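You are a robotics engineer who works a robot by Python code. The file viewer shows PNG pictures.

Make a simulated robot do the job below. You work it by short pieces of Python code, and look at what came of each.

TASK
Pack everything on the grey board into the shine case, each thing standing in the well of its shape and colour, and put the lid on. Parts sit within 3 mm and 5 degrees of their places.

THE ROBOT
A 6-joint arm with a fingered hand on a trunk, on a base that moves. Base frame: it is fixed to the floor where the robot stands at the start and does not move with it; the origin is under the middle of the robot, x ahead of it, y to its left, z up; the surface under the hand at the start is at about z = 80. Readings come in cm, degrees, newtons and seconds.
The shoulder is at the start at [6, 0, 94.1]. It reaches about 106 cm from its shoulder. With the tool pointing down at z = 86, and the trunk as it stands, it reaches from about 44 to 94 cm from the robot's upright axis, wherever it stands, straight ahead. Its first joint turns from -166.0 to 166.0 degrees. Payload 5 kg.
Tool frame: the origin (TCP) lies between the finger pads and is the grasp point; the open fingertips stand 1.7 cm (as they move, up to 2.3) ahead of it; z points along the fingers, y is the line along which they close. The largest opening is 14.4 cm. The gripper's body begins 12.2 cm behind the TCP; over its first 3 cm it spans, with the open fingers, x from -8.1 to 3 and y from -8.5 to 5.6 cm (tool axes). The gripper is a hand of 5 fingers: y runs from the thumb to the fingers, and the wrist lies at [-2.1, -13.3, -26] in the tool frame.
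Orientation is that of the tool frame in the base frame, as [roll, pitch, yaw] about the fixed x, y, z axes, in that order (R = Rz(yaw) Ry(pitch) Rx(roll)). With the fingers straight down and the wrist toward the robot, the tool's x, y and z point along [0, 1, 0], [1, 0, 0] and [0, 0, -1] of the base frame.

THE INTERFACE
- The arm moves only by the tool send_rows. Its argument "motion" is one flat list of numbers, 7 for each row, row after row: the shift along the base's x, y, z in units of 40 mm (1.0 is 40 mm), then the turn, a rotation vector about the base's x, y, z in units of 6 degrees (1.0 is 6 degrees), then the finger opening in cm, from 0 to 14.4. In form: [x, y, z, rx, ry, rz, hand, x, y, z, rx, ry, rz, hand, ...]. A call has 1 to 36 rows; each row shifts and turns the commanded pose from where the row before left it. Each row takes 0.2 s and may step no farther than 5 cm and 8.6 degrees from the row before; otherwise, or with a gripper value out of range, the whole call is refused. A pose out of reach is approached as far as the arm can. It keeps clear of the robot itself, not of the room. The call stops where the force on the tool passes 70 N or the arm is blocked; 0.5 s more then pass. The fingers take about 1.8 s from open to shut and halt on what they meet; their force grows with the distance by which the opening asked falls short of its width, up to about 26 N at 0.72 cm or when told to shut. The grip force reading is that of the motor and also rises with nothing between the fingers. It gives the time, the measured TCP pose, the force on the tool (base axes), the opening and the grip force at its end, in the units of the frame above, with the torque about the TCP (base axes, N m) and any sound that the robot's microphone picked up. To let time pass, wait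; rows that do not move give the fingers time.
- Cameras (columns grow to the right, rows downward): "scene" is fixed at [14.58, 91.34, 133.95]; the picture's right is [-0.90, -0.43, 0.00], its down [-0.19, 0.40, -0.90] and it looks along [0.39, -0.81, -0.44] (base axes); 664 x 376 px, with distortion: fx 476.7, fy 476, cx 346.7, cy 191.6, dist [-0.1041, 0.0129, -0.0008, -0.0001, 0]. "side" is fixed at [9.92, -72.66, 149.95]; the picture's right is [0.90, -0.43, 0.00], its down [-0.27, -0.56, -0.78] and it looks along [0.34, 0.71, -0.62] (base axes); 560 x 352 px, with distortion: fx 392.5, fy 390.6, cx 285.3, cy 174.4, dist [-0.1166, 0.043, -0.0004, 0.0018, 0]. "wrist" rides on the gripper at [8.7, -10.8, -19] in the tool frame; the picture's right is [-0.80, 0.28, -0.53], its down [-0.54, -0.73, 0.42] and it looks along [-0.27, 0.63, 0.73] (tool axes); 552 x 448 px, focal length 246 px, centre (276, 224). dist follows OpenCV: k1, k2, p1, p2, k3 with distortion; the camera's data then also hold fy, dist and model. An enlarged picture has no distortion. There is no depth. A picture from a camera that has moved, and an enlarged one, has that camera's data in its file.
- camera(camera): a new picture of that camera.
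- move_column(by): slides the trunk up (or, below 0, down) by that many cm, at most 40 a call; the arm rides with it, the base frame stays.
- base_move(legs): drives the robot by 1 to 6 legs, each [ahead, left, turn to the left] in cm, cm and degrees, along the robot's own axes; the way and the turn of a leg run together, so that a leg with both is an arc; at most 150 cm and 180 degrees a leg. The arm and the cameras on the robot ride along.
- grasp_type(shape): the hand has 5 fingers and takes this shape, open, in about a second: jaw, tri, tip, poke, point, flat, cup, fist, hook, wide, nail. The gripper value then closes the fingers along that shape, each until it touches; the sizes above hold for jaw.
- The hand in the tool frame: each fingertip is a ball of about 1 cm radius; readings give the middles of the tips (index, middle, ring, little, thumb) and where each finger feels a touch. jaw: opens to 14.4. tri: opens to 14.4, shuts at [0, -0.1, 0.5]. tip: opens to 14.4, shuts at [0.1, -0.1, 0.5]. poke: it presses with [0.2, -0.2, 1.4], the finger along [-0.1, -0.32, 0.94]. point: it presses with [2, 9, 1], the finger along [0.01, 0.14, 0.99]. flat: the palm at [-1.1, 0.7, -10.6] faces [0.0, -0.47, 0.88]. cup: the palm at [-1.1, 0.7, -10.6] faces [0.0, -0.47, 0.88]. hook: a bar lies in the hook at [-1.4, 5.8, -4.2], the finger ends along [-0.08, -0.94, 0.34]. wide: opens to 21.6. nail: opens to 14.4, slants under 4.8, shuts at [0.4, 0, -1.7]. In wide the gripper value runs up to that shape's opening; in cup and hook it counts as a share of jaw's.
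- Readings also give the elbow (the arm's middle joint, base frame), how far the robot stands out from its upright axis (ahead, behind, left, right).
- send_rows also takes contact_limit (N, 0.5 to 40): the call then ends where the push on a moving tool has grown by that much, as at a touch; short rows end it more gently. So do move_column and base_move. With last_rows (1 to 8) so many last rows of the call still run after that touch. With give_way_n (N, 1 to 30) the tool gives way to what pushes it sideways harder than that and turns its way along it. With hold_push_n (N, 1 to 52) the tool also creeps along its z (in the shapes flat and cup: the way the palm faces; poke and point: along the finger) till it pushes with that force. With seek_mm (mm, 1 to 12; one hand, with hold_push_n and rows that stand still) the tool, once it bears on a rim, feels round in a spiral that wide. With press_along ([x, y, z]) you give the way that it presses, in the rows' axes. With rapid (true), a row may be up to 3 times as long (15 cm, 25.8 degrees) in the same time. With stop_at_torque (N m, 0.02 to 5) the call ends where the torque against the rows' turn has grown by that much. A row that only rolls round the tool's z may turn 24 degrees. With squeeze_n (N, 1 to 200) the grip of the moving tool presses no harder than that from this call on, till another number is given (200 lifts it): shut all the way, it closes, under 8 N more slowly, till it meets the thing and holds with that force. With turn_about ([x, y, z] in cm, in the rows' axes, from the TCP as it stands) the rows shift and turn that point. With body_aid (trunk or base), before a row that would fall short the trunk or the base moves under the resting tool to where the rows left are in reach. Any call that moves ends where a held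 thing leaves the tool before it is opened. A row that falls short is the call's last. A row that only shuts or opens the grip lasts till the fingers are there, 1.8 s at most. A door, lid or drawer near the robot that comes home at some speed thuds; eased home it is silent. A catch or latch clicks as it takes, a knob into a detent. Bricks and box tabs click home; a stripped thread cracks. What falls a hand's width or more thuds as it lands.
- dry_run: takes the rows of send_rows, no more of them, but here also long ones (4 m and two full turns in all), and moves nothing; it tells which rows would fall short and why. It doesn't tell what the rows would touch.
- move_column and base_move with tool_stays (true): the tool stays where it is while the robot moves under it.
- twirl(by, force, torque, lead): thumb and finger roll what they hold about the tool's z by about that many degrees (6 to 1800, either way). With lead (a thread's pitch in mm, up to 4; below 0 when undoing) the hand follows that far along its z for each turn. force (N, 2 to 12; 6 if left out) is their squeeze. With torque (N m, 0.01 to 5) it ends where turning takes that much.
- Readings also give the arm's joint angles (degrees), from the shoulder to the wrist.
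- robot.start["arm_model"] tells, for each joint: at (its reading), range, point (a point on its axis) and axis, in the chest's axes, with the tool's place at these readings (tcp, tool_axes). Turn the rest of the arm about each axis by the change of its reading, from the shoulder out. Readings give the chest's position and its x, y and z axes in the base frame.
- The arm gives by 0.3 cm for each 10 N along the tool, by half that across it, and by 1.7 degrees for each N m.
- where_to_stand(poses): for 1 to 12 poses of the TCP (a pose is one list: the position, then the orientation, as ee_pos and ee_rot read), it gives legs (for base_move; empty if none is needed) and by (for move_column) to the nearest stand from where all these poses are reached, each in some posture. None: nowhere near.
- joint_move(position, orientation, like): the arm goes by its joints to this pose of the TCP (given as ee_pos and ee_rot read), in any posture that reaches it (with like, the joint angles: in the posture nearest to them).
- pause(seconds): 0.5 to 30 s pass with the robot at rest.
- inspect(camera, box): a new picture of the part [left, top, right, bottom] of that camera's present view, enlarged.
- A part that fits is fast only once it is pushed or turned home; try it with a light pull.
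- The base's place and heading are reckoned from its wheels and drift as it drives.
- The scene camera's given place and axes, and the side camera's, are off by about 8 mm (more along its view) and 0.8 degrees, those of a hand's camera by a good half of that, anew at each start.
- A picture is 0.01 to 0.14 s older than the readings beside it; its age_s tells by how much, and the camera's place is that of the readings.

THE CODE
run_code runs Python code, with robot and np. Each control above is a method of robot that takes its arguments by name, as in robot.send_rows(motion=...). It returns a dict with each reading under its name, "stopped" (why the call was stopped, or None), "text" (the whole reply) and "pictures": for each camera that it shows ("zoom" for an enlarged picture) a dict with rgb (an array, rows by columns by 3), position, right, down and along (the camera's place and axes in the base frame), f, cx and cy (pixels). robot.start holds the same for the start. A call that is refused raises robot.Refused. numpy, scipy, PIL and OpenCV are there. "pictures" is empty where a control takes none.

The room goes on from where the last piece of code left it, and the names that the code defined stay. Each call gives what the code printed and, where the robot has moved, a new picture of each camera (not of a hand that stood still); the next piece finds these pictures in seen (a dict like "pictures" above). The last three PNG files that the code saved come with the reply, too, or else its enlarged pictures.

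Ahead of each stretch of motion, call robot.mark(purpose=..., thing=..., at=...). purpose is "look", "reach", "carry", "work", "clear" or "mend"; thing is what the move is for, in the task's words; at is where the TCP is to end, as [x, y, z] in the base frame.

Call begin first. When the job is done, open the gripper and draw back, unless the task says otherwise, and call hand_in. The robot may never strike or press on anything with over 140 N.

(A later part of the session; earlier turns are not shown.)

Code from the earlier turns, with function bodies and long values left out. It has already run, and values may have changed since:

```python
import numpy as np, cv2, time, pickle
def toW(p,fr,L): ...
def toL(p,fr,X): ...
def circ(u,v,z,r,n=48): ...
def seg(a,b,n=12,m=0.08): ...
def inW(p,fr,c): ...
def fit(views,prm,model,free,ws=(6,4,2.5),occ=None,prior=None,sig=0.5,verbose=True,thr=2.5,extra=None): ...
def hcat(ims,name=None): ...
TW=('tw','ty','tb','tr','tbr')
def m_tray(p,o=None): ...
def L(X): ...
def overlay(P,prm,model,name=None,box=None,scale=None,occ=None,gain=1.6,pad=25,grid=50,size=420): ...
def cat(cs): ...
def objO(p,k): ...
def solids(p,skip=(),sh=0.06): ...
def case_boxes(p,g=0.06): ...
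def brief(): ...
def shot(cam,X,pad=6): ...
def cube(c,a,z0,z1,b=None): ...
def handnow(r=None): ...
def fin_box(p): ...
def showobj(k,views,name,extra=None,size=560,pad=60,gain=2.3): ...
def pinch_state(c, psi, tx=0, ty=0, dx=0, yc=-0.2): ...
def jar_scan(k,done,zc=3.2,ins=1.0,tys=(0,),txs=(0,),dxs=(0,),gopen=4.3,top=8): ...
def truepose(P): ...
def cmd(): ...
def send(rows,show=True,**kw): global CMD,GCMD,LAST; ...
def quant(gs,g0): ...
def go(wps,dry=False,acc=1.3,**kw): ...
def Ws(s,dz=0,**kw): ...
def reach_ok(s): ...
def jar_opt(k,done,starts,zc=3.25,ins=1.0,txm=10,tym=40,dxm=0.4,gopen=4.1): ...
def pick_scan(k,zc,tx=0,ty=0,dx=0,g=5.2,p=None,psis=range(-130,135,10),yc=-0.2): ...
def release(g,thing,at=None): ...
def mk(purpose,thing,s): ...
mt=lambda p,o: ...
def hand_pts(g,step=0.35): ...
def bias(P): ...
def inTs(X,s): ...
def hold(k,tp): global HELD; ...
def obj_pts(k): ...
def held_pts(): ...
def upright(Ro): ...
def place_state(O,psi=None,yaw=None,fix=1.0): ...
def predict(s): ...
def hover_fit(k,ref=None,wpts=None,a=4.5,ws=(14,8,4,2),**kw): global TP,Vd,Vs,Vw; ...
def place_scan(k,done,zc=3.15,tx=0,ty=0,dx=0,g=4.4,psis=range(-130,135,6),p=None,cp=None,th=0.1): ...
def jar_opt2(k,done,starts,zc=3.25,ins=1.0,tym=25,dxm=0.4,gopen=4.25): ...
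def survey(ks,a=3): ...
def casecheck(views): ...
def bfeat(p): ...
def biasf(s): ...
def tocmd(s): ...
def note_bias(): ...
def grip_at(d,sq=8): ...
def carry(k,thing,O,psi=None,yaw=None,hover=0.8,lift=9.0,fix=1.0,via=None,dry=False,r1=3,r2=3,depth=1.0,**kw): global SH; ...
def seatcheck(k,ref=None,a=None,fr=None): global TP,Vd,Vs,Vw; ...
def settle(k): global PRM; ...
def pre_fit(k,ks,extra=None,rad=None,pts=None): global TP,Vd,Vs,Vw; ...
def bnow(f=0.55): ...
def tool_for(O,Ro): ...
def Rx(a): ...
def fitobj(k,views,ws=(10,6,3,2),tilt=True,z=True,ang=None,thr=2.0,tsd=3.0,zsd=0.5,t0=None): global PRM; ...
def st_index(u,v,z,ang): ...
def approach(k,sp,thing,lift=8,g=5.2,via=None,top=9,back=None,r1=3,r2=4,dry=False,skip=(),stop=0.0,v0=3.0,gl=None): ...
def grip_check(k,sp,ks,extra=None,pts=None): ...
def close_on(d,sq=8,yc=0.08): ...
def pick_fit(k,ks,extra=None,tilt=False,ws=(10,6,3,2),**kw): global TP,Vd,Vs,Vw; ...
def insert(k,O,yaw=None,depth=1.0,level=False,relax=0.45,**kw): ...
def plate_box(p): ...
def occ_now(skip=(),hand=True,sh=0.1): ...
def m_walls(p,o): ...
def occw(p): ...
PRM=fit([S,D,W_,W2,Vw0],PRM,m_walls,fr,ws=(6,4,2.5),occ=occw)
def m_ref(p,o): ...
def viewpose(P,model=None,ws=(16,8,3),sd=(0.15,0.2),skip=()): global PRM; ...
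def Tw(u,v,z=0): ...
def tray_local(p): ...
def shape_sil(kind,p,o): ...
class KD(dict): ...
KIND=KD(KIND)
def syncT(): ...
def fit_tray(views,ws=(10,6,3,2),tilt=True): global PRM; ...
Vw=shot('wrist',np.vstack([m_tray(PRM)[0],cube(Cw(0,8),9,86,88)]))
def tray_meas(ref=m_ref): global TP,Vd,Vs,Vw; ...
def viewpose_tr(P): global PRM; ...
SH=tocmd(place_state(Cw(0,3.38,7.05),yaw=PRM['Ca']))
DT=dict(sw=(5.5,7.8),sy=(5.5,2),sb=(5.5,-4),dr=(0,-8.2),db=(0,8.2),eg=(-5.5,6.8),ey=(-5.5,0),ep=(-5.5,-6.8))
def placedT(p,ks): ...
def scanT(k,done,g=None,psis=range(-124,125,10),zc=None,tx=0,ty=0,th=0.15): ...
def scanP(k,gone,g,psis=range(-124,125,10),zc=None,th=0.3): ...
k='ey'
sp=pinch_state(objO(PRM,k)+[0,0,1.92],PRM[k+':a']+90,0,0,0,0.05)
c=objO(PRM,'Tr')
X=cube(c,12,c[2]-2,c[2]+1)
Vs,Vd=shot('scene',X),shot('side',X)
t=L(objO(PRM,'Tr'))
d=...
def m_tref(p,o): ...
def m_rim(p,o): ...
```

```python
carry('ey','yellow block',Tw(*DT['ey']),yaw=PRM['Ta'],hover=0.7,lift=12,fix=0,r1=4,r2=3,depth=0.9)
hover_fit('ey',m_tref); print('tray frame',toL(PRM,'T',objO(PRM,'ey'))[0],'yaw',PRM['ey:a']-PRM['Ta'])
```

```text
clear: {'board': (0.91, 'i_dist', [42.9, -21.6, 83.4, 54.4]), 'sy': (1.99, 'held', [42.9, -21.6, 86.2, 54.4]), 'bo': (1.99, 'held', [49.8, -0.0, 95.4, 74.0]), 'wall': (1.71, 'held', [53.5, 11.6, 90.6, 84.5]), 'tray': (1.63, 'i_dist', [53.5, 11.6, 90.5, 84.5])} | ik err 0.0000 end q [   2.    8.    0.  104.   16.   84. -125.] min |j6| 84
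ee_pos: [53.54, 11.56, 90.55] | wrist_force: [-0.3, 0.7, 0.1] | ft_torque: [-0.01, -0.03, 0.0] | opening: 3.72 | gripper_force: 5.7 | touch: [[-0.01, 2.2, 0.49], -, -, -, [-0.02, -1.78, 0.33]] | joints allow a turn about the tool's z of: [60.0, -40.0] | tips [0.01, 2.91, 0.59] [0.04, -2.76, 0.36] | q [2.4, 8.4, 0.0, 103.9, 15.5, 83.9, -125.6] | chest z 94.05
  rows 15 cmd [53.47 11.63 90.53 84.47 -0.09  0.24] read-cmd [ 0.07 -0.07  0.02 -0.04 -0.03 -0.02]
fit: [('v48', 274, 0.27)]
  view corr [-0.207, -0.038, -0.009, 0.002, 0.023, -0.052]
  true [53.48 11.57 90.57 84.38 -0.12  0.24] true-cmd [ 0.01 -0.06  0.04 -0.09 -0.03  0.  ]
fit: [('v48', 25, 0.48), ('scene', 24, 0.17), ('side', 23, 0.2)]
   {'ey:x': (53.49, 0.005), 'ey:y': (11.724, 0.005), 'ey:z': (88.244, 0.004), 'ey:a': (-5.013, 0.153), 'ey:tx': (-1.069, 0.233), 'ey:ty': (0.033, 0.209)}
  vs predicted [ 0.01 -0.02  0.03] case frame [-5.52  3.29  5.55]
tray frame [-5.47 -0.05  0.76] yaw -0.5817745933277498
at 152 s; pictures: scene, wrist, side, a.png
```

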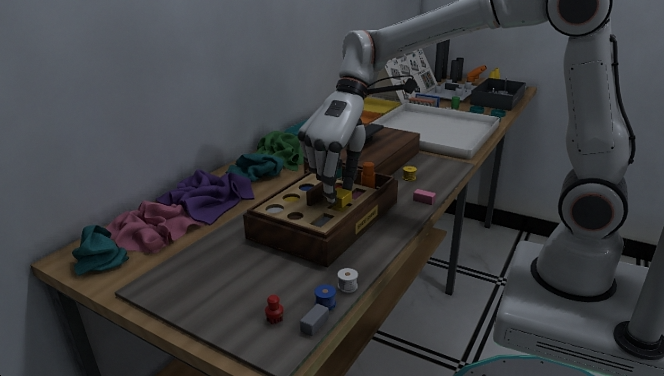

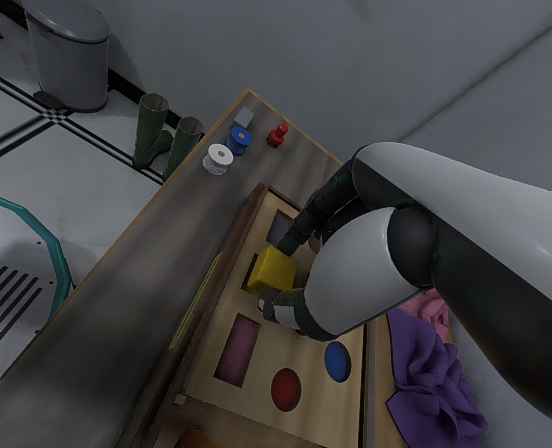

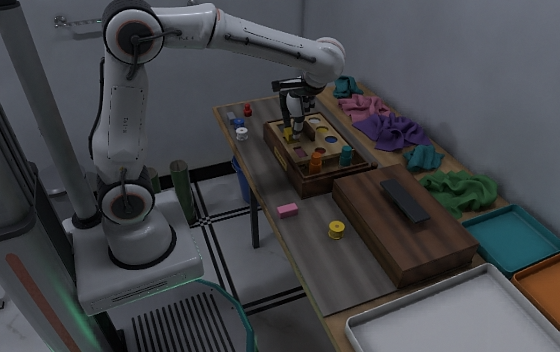

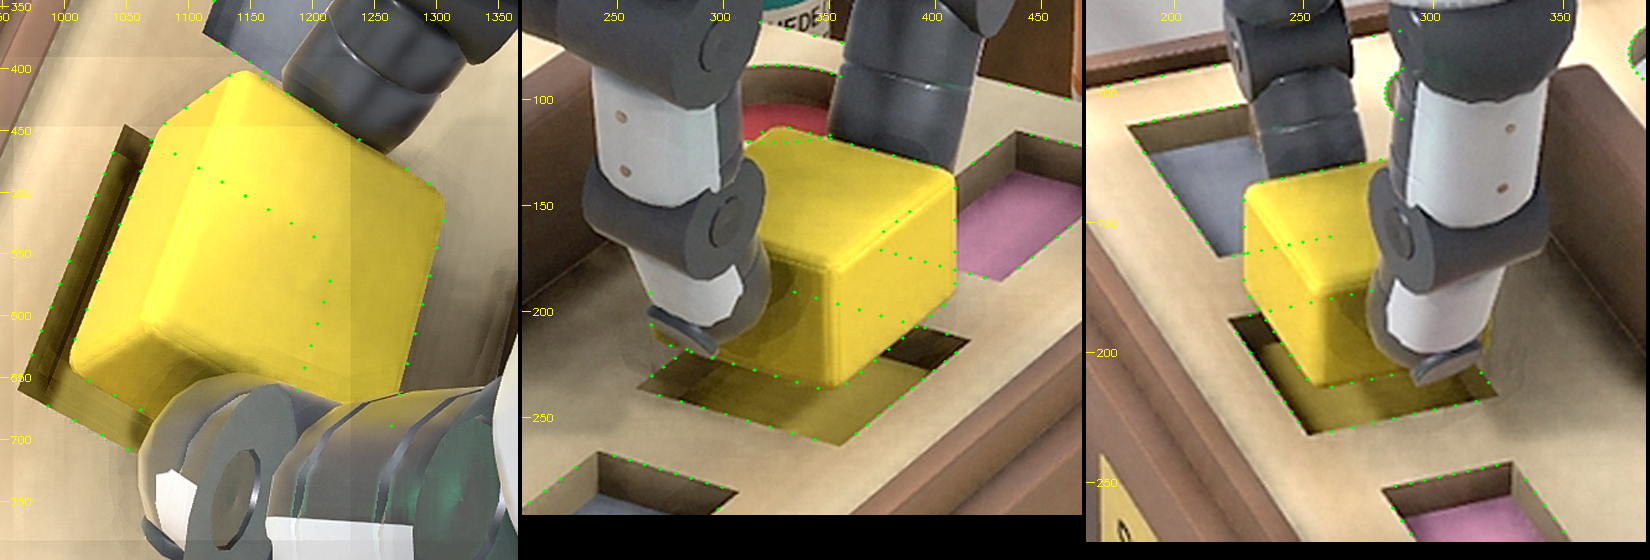

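```python
insert('ey',Tw(*DT['ey']),yaw=PRM['Ta'],depth=0.9,relax=0.2,end=0.02,lim=2.5)
seatcheck('ey',m_tref,fr='T'); print('yaw',PRM['ey:a']-PRM['Ta'])
```

```text
correction [-0.03  0.05] [0.   0.   0.58]
  STOPPED/rebased: stopped in row 10: the force on the tool changed by as much as was asked; the commanded pose now lies on the row's line, as far along as the tool got
ee_pos: [53.48, 11.56, 88.96] | wrist_force: [-0.2, -0.7, 1.0] | ft_torque: [0.0, 0.0, 0.0] | opening: 3.72 | gripper_force: 5.5 | touch: [[0.13, 2.28, 0.71], -, -, -, [0.01, -1.76, 0.39]] | joints allow a turn about the tool's z of: [60.0, -40.0] | stopped in row 10: the force on the tool changed by as much as was asked; the commanded pose now lies on the row's line, as far along as the tool got | tips [0.01, 2.91, 0.59] [0.06, -2.85, 0.45] | q [2.4, 9.1, 0.0, 105.2, 16.5, 82.4, -126.8] | chest z 94.04
  moved [-0.06  0.   -1.59  0.47 -0.02  0.09] foot at -0.83
fit: [('v49', 260, 0.34)]
  view corr [-0.161, -0.027, 0.009, -0.045, 0.007, -0.033]
  true-cmd [-0.15 -0.03  0.12 -0.03  0.05  0.  ]
fit: [('v49', 18, 0.44), ('scene', 13, 0.12), ('side', 10, 0.12)]
   {'ey:x': (53.316, 0.008), 'ey:y': (11.681, 0.006), 'ey:z': (86.746, 0.006), 'ey:a': (-4.672, 0.22), 'ey:tx': (-0.77, 0.382), 'ey:ty': (0.215, 0.271)}
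  seat [-5.64 -0.1  -0.74]
yaw -0.24061151005180648
at 155 s; pictures: scene, wrist, side, a.png
```

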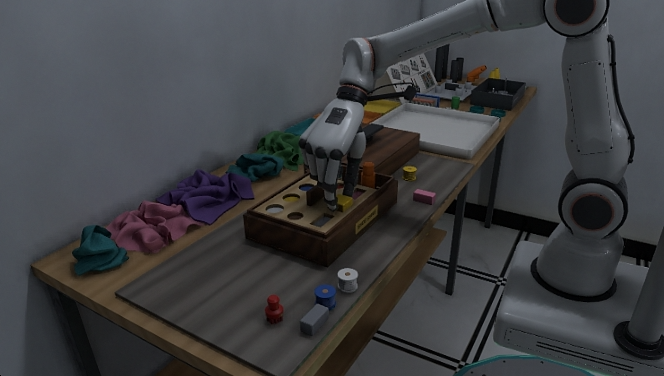

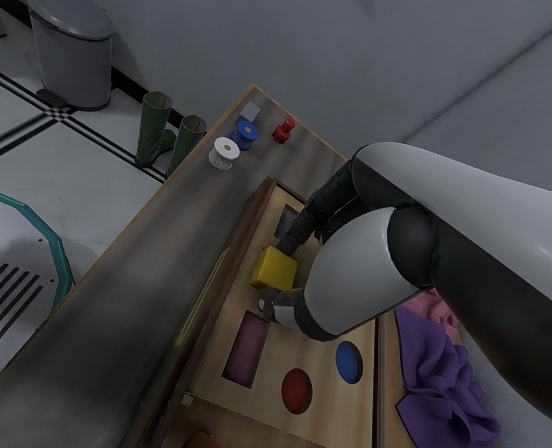

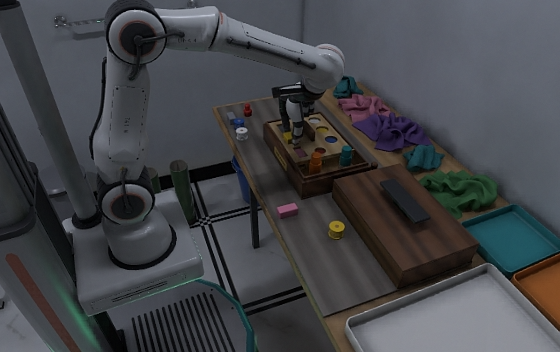

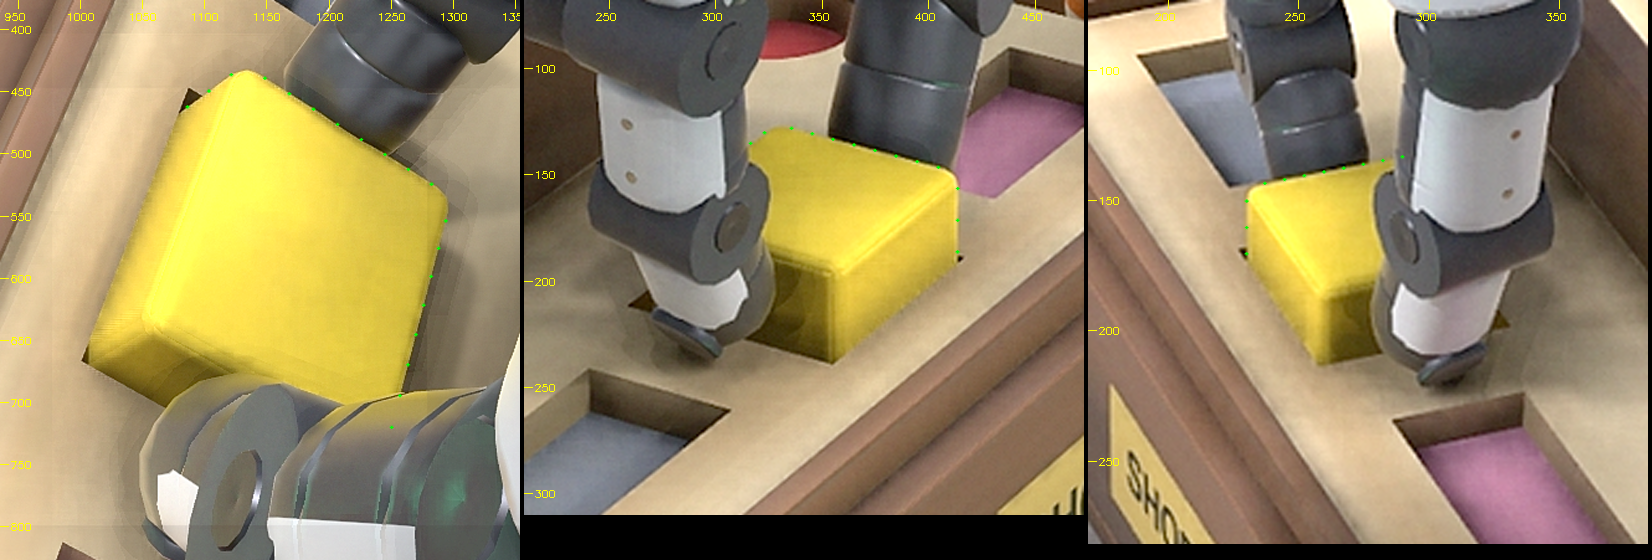

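```python
def release(g,thing,up=0.0):
    s=cmd(); robot.mark(purpose='clear',thing=thing,at=[float(x) for x in s[:3]+[0,0,6]])
    send([[0,0,up/4,0,0,0,g]],show=False)
def seatq(k,ws=(8,5,3,2)):
    global Vs,Vd,Vw
    c=objO(PRM,k); X=cube(c,3.5,c[2],c[2]+PRM[KIND[k]+'.h']+0.5); Vs=shot('scene',X); Vd=shot('side',X); Vw=shot('wrist',np.vstack([m_tray(PRM)[0],X])); viewpose(Vw,m_tref)
    fitobj(k,[Vw,Vs,Vd],ws=ws); print('  seat',toL(PRM,'T',objO(PRM,k))[0],'target',DT[k],'yaw',round(PRM.get(k+':a',0)-PRM['Ta'],2)); showobj(k,[Vw,Vs,Vd],'a.png')
release(4.6,'yellow block',0.08); brief(); seatq('ey')
scanP('sy',['ey'],4.7)
```

```text
ee_pos: [53.31, 11.53, 89.24] | wrist_force: [-0.7, -1.1, -0.1] | ft_torque: [-0.04, 0.01, -0.01] | opening: 4.63 | gripper_force: 0.0 | joints allow a turn about the tool's z of: [60.0, -40.0] | tips [0.03, 3.35, 0.59] [-0.03, -3.4, 0.41] | q [2.4, 9.0, 0.0, 105.1, 16.4, 82.6, -126.7] | chest z 94.05
fit: [('v50', 248, 0.28)]
  view corr [-0.162, -0.042, 0.021, -0.055, -0.027, -0.033]
fit: [('v50', 18, 0.19), ('scene', 13, 0.16), ('side', 11, 0.17)]
   {'ey:x': (53.348, 0.008), 'ey:y': (11.708, 0.006), 'ey:z': (86.699, 0.006), 'ey:a': (-4.876, 0.199), 'ey:tx': (-0.019, 0.359), 'ey:ty': (0.221, 0.27)}
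  seat [-5.61 -0.08 -0.79] target (-5.5, 0) yaw -0.45
pick sy | ['ey'] 
    -124:0.93(Ld) -114:1.80(Ld) -104:2.61(Ld) -94:3.45(Ld) -84:2.64(Ld) -74:1.76(Ld) -64:1.02(Ld) -54:0.52(Ld) 56:0.47(Ld) 66:0.72(Ld) 76:0.80(Ld) 86:0.89(Ld) 96:1.15(Ld) NOREACH 106:1.61(Ld) NOREACH 116:0.87(Ld) NOREACH
at 156 s; pictures: scene, wrist, side, a.png
```

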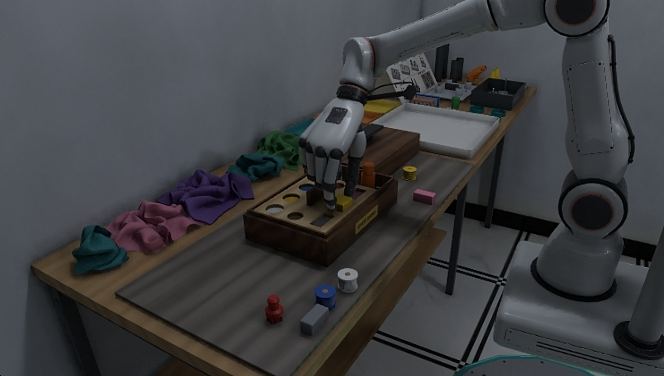

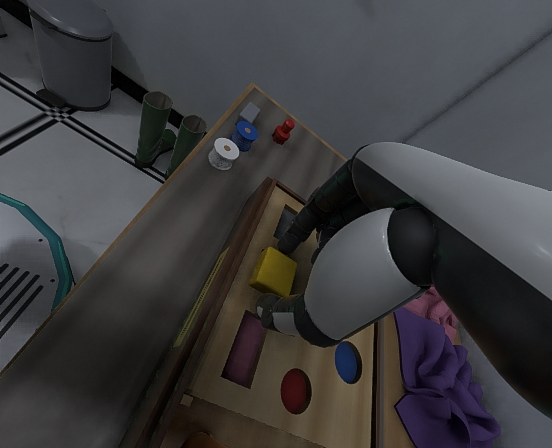

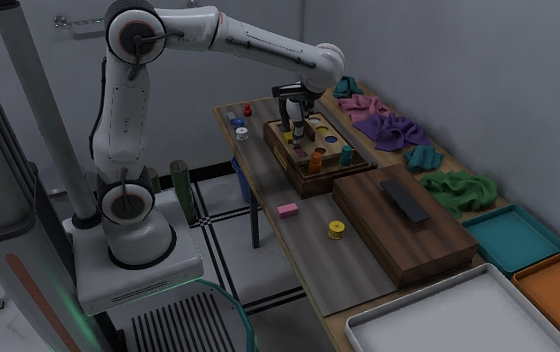

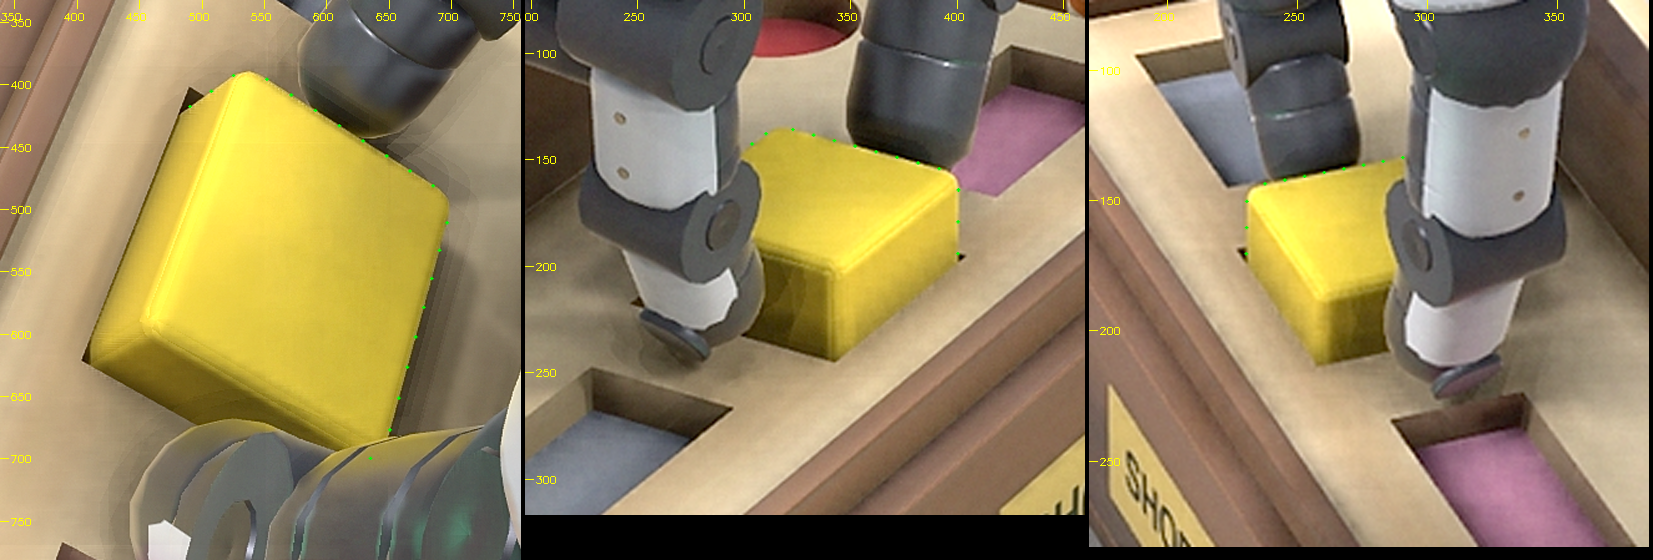

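```python
def m_floor(p,o):
    ol=toL(p,'T',o)[0]; cs=[]
    for k in 'gp':
        u,v,a,b=p[k+'_u'],p[k+'_v'],p[k+'_a'],p[k+'_b']
        for sg in(1,-1):
            X,T=seg([u+sg*a,v-b*0.5,-p['wd']],[u+sg*a,v+b*0.5,-p['wd']],10,0.02); cs.append((X,T*((u+sg*a-ol[0])*sg>3)))
            X,T=seg([u-a*0.3,v+sg*b,-p['wd']],[u+a*0.3,v+sg*b,-p['wd']],6,0.02); cs.append((X,T*((v+sg*b-ol[1])*sg>3)))
    for k in TW:
        X,T=circ(p[k+'u'],p[k+'v'],-p['wd'],p[k+'r'],48); r=X[:,:2]-[p[k+'u'],p[k+'v']]; dv=X[:,:2]-ol[:2]
        cs.append((X,T*(((r*dv).sum(1)/np.linalg.norm(r,axis=1)/np.linalg.norm(dv,axis=1))>0.6)[:,None]))
    return inW(p,'T',cat(cs))
c=objO(PRM,'Tr'); X=cube(c,12,c[2]-2,c[2]+1); Vs,Vd=shot('scene',X),shot('side',X)
def oc(p):
    B,C=solids(p,sh=-0.1); return B+case_boxes(p)+[fin_box(p)],C,handnow()
PRM['wd']=0.85
for V in ([Vs],[Vd]):
    q=fit(V,PRM,m_floor,['wd'],ws=(4,2),occ=oc); print(q['wd'],q['_sd'])
hcat([overlay(P,q,m_floor,occ=oc,size=900,gain=2.0) for P in (Vs,Vd)],'a.png')
```

```text
fit: [('scene', 68, 0.19)]
0.7808626597637783 {'wd': np.float64(0.002833654639718426)}
fit: [('side', 77, 0.1)]
0.7781410811323105 {'wd': np.float64(0.0037412821169880974)}
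at 156 s; pictures: a.png
```

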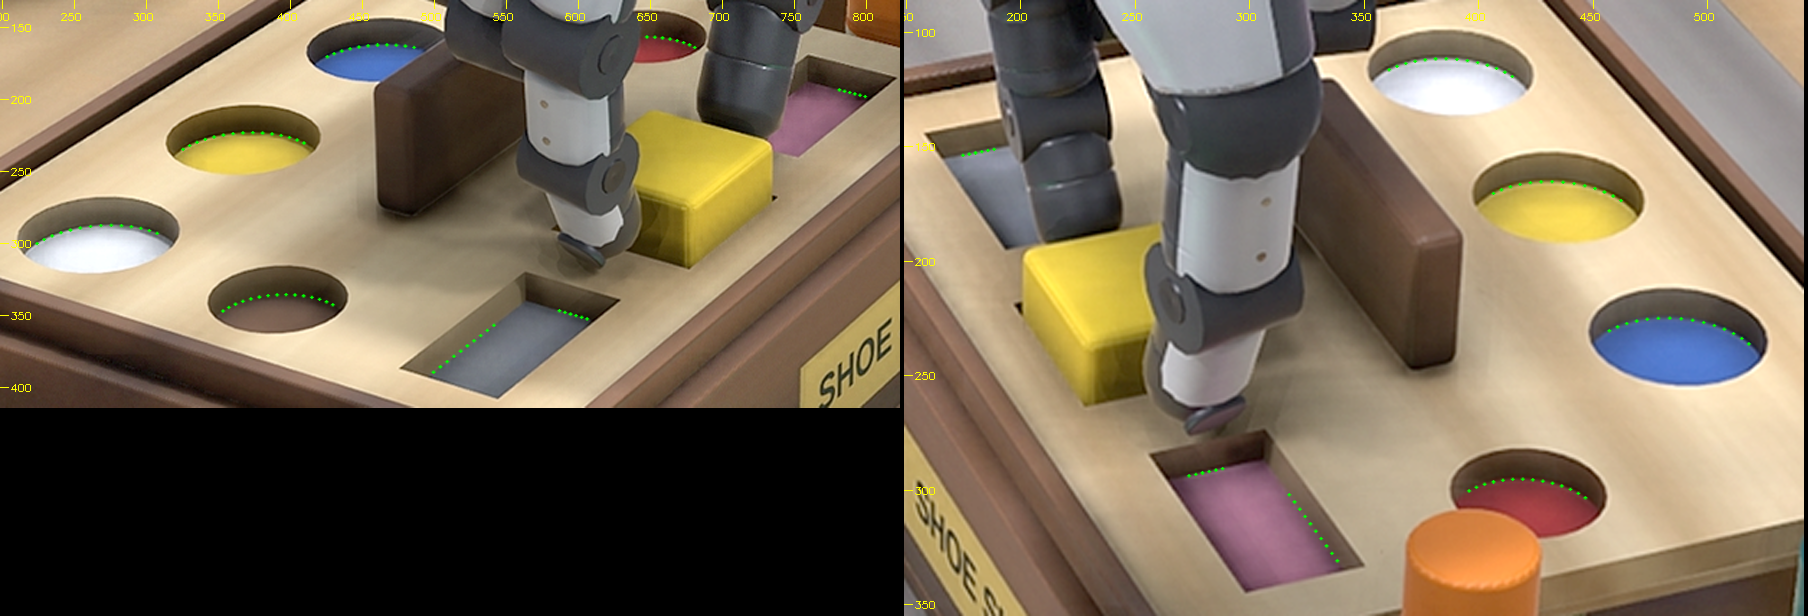

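```python
def placedT(p,ks):
    p=dict(p)
    for k in ks:
        X=toW(p,'T',[*DT[k],-0.8])[0]; p[k+':x'],p[k+':y'],p[k+':z']=X; p[k+':a']=p['Ta']
    return p
PRM['ey:tx']=PRM['ey:ty']=0.
k='sy'; sp=pinch_state(objO(PRM,k)+[0,0,2.1],76,0,0,0,0.12); print(sp,reach_ok(sp))
approach(k,sp,'yellow spool',lift=6,g=4.7,top=12,r1=2.5,r2=4,dry=True)
```

```text
[ 49.28 -21.42  83.64  76.     0.     0.  ] (True, array([  40.,   22.,    0.,   97.,    3.,   98., -156.]), 0.39)
  clear: {'ey': (0.09, 'i_dist', [53.3, 11.5, 89.2, 84.9]), 'bo': (2.43, 't_dist', [52.1, 1.0, 95.2, 82.1]), 'Ld': (0.78, 'r_prox', [49.1, -21.3, 83.6, 76.0])} | ik err 0.0000 end q [  40.   21.    0.   97.    3.   98. -156.] min |j6| 83
16 rows; every row is in reach
at 156 s; pictures: scene, wrist, side
```

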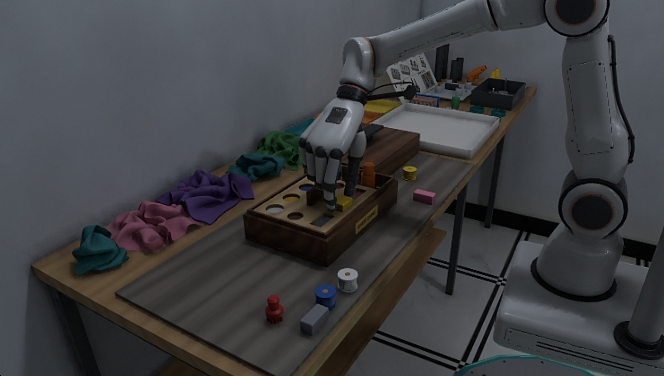

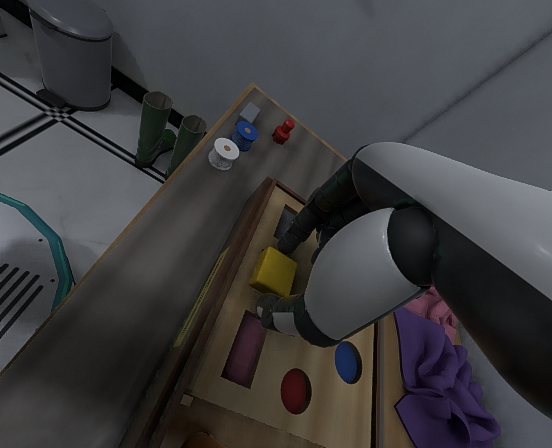

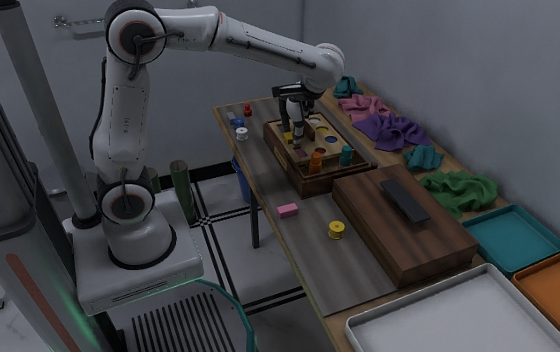

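```python
sp=pinch_state(objO(PRM,k)+[0,0,2.1],76,0,-6,0,0.12); print(sp,reach_ok(sp))
if reach_ok(sp)[0]:
    approach(k,sp,'yellow spool',lift=6,g=4.7,top=12,r1=2.5,r2=4)
    d=grip_check(k,sp,['ep','Ld'],extra=m_rim)
```

```text
[ 49.24 -21.4   83.64  76.     0.    -6.  ] (True, array([  41.,   18.,    0.,  102.,    8.,   92., -160.]), 0.4)
  clear: {'ey': (0.09, 'i_dist', [53.3, 11.5, 89.2, 84.9]), 'bo': (2.43, 't_dist', [52.1, 1.0, 95.2, 82.1]), 'board': (1.13, 'i_dist', [49.1, -21.3, 83.6, 76.0])} | ik err 0.0000 end q [  41.   17.    0.  102.    8.   92. -160.] min |j6| 83
ee_pos: [49.07, -21.22, 83.92] | wrist_force: [-0.9, -0.5, 0.0] | ft_torque: [0.02, -0.01, -0.01] | opening: 4.64 | gripper_force: 0.0 | joints allow a turn about the tool's z of: [90.0, -10.0] | tips [0.03, 3.35, 0.59] [-0.03, -3.4, 0.41] | q [40.8, 17.4, 0.0, 101.9, 8.1, 92.8, -160.1] | chest z 93.95
  rows 16 cmd [ 49.06 -21.3   83.64  76.     0.    -6.  ] read-cmd [0.01 0.08 0.28 0.2  0.05 0.2 ]
fit: [('v51', 95, 0.41)]
  view corr [0.178, -0.049, -0.155, 0.337, -0.092, 0.274]
  true-cmd [ 0.21  0.09  0.1   0.46 -0.3   0.19] model [ 0.17 -0.1   0.  ]
  needed shift [-0.03 -0.19 -0.1 ] in tool [-0.01 -0.19  0.1 ]
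at 160 s; pictures: scene, wrist, side, a.png
```

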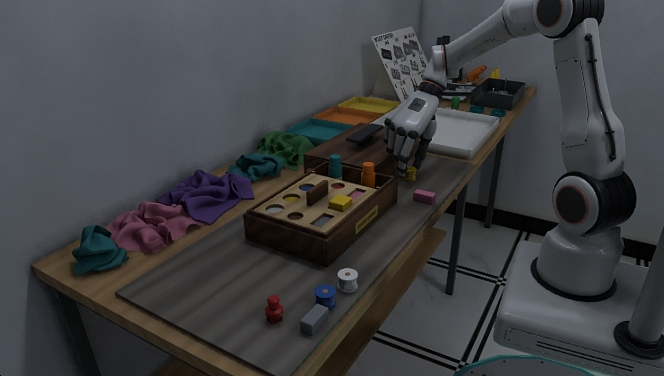

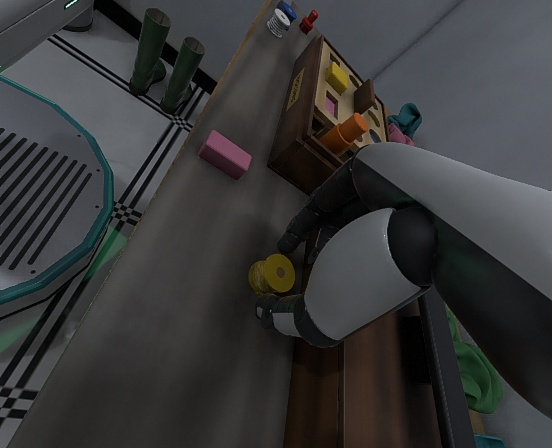

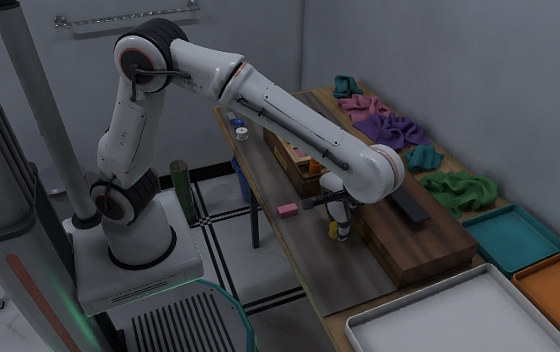

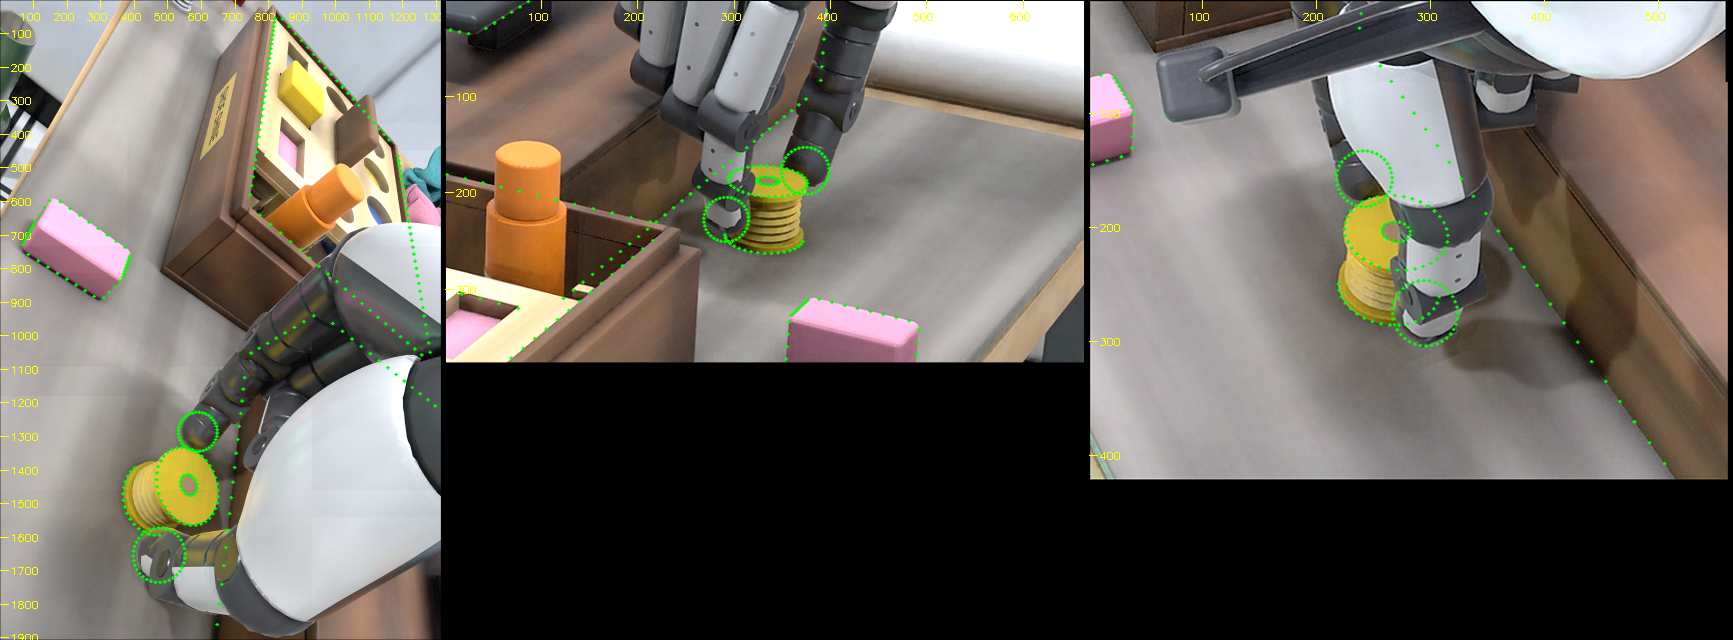

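```python
close_on(d*[1,1,0.5],sq=6,yc=0.0)
pick_fit('sy',['ep','Ld'],extra=m_rim,tilt=True,tsd=1.0)
carry('sy','yellow spool',Tw(*DT['sy']),psi=80,hover=0.7,lift=12.5,fix=0,r1=4,r2=3,depth=0.8,dry=True); print(SH)
```

```text
ee_pos: [48.87, -21.45, 83.77] | wrist_force: [0.3, 0.1, 0.3] | ft_torque: [0.0, 0.02, 0.05] | opening: 3.04 | gripper_force: 5.8 | touch: [[-0.16, 1.65, 0.6], -, -, -, [0.12, -1.95, 0.43]] | joints allow a turn about the tool's z of: [90.0, -10.0] | tips [-0.04, 2.43, 0.67] [0.08, -2.89, 0.45] | q [41.1, 17.5, 0.0, 101.8, 8.0, 92.9, -160.3] | chest z 93.94
fit: [('v52', 120, 0.22)]
  view corr [0.088, -0.026, -0.02, 0.185, -0.024, 0.023]
  true-cmd [0.11 0.01 0.17 0.27 0.04 0.17] model [ 0.18 -0.08  0.01]
fit: [('scene', 45, 0.34), ('side', 26, 0.22)]
   {'sy:x': (49.207, 0.005), 'sy:y': (-21.665, 0.006)}
fit: [('v52', 54, 0.23), ('scene', 41, 0.53), ('side', 25, 0.2)]
   {'sy:x': (49.218, 0.004), 'sy:y': (-21.653, 0.006), 'sy:tx': (0.253, 0.13), 'sy:ty': (-0.288, 0.082)}
  moved [-0.09 -0.35  0.  ] yaw 0
  foot in tool [ 0.15 -0.14  2.66]
  clear: {'board': (1.25, 'i_dist', [48.9, -21.4, 83.8, 76.3]), 'bo': (2.02, 'held', [56.8, -4.0, 96.1, 78.0]), 'wall': (1.82, 'held', [64.5, 13.0, 90.8, 80.0])} | ik err 0.0000 end q [  -0.   19.    0.   89.   18.   76. -118.] min |j6| 76
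16 rows; every row is in reach
[64.47 13.05 90.83 80.    0.04 -5.83]
at 162 s; pictures: scene, wrist, side, b.png
```

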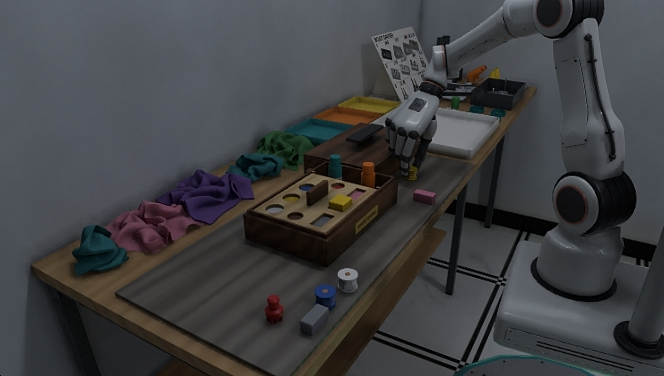

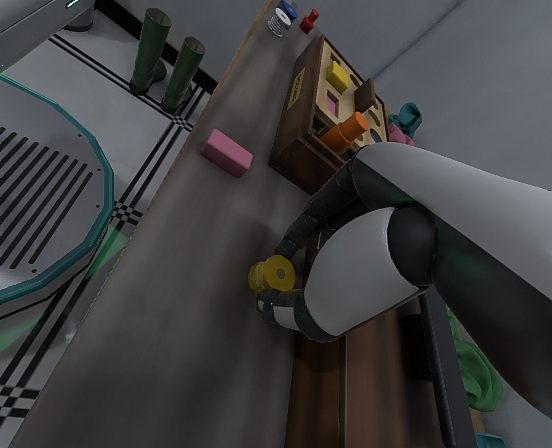

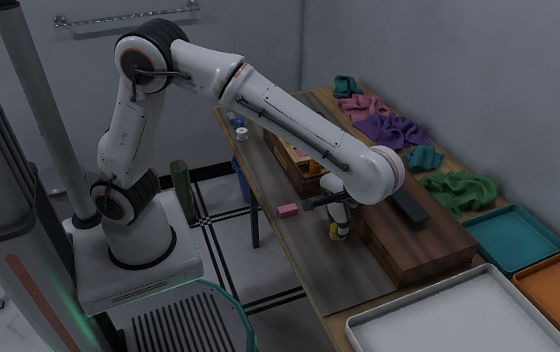

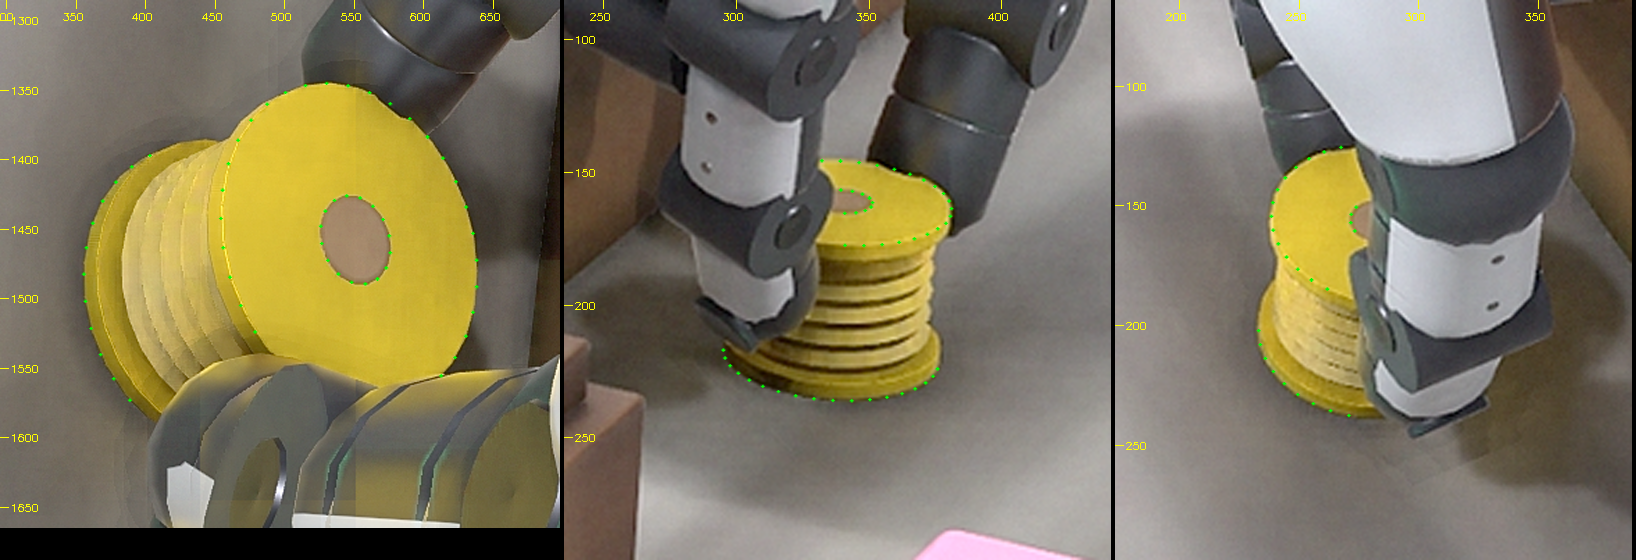

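```python
carry('sy','yellow spool',Tw(*DT['sy']),psi=80,hover=0.6,lift=12.5,fix=0,r1=4,r2=3,depth=0.8)
hover_fit('sy',m_tref); print('tray frame',toL(PRM,'T',objO(PRM,'sy'))[0],DT['sy'])
```

```text
clear: {'board': (1.25, 'i_dist', [48.9, -21.4, 83.8, 76.3]), 'bo': (2.02, 'held', [56.8, -4.0, 96.1, 78.0]), 'wall': (1.8, 'held', [64.5, 13.0, 90.7, 80.0])} | ik err 0.0000 end q [  -0.   19.    0.   89.   18.   76. -119.] min |j6| 76
ee_pos: [64.45, 13.06, 90.82] | wrist_force: [0.3, 0.9, 0.4] | ft_torque: [0.01, 0.02, -0.01] | opening: 3.04 | gripper_force: 6.2 | touch: [[-0.1, 1.68, 0.64], -, -, -, [0.07, -1.9, 0.38]] | joints allow a turn about the tool's z of: [50.0, -50.0] | tips [-0.04, 2.43, 0.67] [0.16, -2.84, 0.48] | q [0.0, 19.3, 0.0, 89.0, 18.1, 76.7, -118.9] | chest z 94.13
  rows 16 cmd [64.47 13.05 90.73 80.    0.04 -5.83] read-cmd [-0.02  0.01  0.09  0.06  0.06  0.21]
fit: [('v53', 381, 0.33)]
  view corr [-0.098, 0.026, -0.086, 0.033, -0.08, -0.034]
  true [64.34 13.13 90.79 80.02  0.05 -5.7 ] true-cmd [-0.13  0.08  0.06  0.02  0.02  0.14]
fit: [('v53', 54, 0.49), ('scene', 47, 0.21), ('side', 31, 0.35)]
   {'sy:x': (64.465, 0.004), 'sy:y': (12.97, 0.005), 'sy:z': (88.094, 0.003), 'sy:tx': (-0.13, 0.12), 'sy:ty': (0.033, 0.087)}
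  vs predicted [ 0.04  0.01 -0.03] case frame [5.33 5.37 5.4 ]
tray frame [5.38 2.04 0.61] (5.5, 2)
at 166 s; pictures: scene, wrist, side, a.png
```

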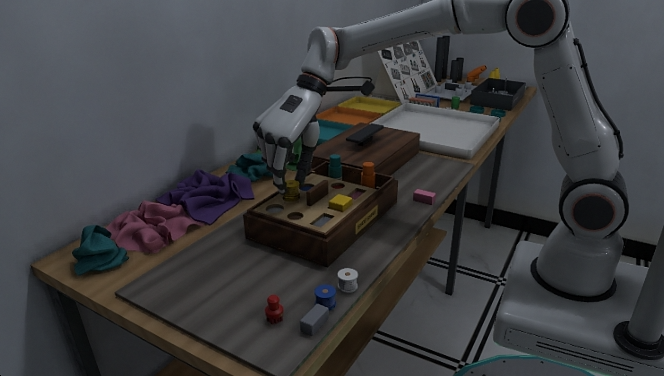

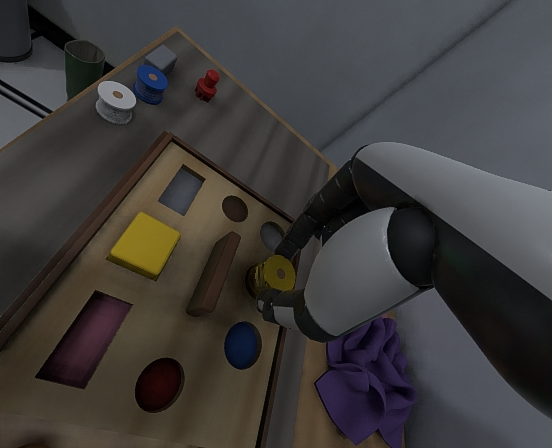

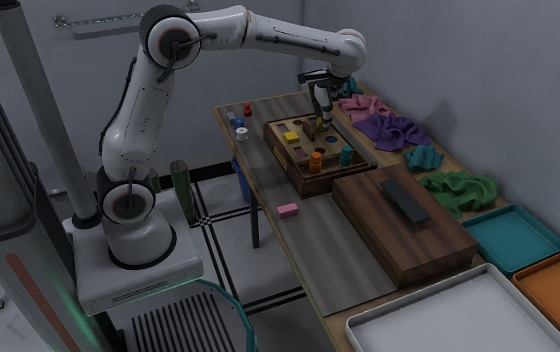

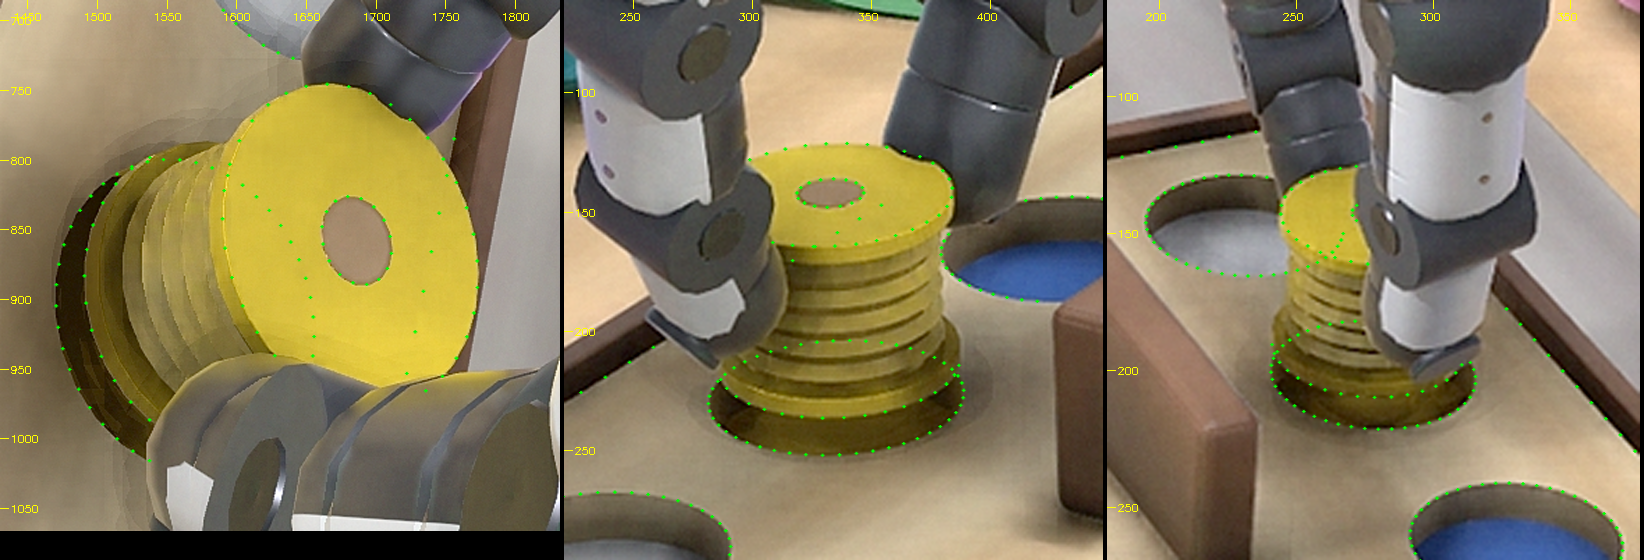

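```python
insert('sy',Tw(*DT['sy']),depth=0.8,relax=0.1,end=0.0,lim=2.5)
seatcheck('sy',m_tref,fr='T')
```

```text
correction [ 0.1  -0.05] [0. 0. 0.]
ee_pos: [64.62, 13.01, 89.47] | wrist_force: [-0.2, 1.1, 0.1] | ft_torque: [-0.01, 0.02, 0.03] | opening: 3.04 | gripper_force: 5.8 | touch: [[-0.1, 1.63, 0.59], -, -, -, [0.09, -1.9, 0.41]] | joints allow a turn about the tool's z of: [50.0, -50.0] | tips [-0.04, 2.43, 0.67] [0.16, -2.84, 0.48] | q [0.0, 20.0, 0.0, 90.0, 19.2, 75.1, -119.5] | chest z 94.13
  moved [ 0.17 -0.05 -1.35 -0.03  0.1   0.04] foot at -0.74
fit: [('v54', 388, 0.38)]
  view corr [-0.044, 0.041, -0.009, 0.118, -0.165, -0.014]
  true-cmd [-0.12  0.08  0.16  0.01  0.02  0.1 ]
fit: [('v54', 42, 0.22), ('scene', 37, 0.33), ('side', 19, 0.34)]
   {'sy:x': (64.594, 0.007), 'sy:y': (12.925, 0.007), 'sy:z': (86.782, 0.004), 'sy:tx': (-0.286, 0.145), 'sy:ty': (-0.118, 0.114)}
  seat [ 5.51  2.01 -0.7 ]
at 169 s; pictures: scene, wrist, side, a.png
```

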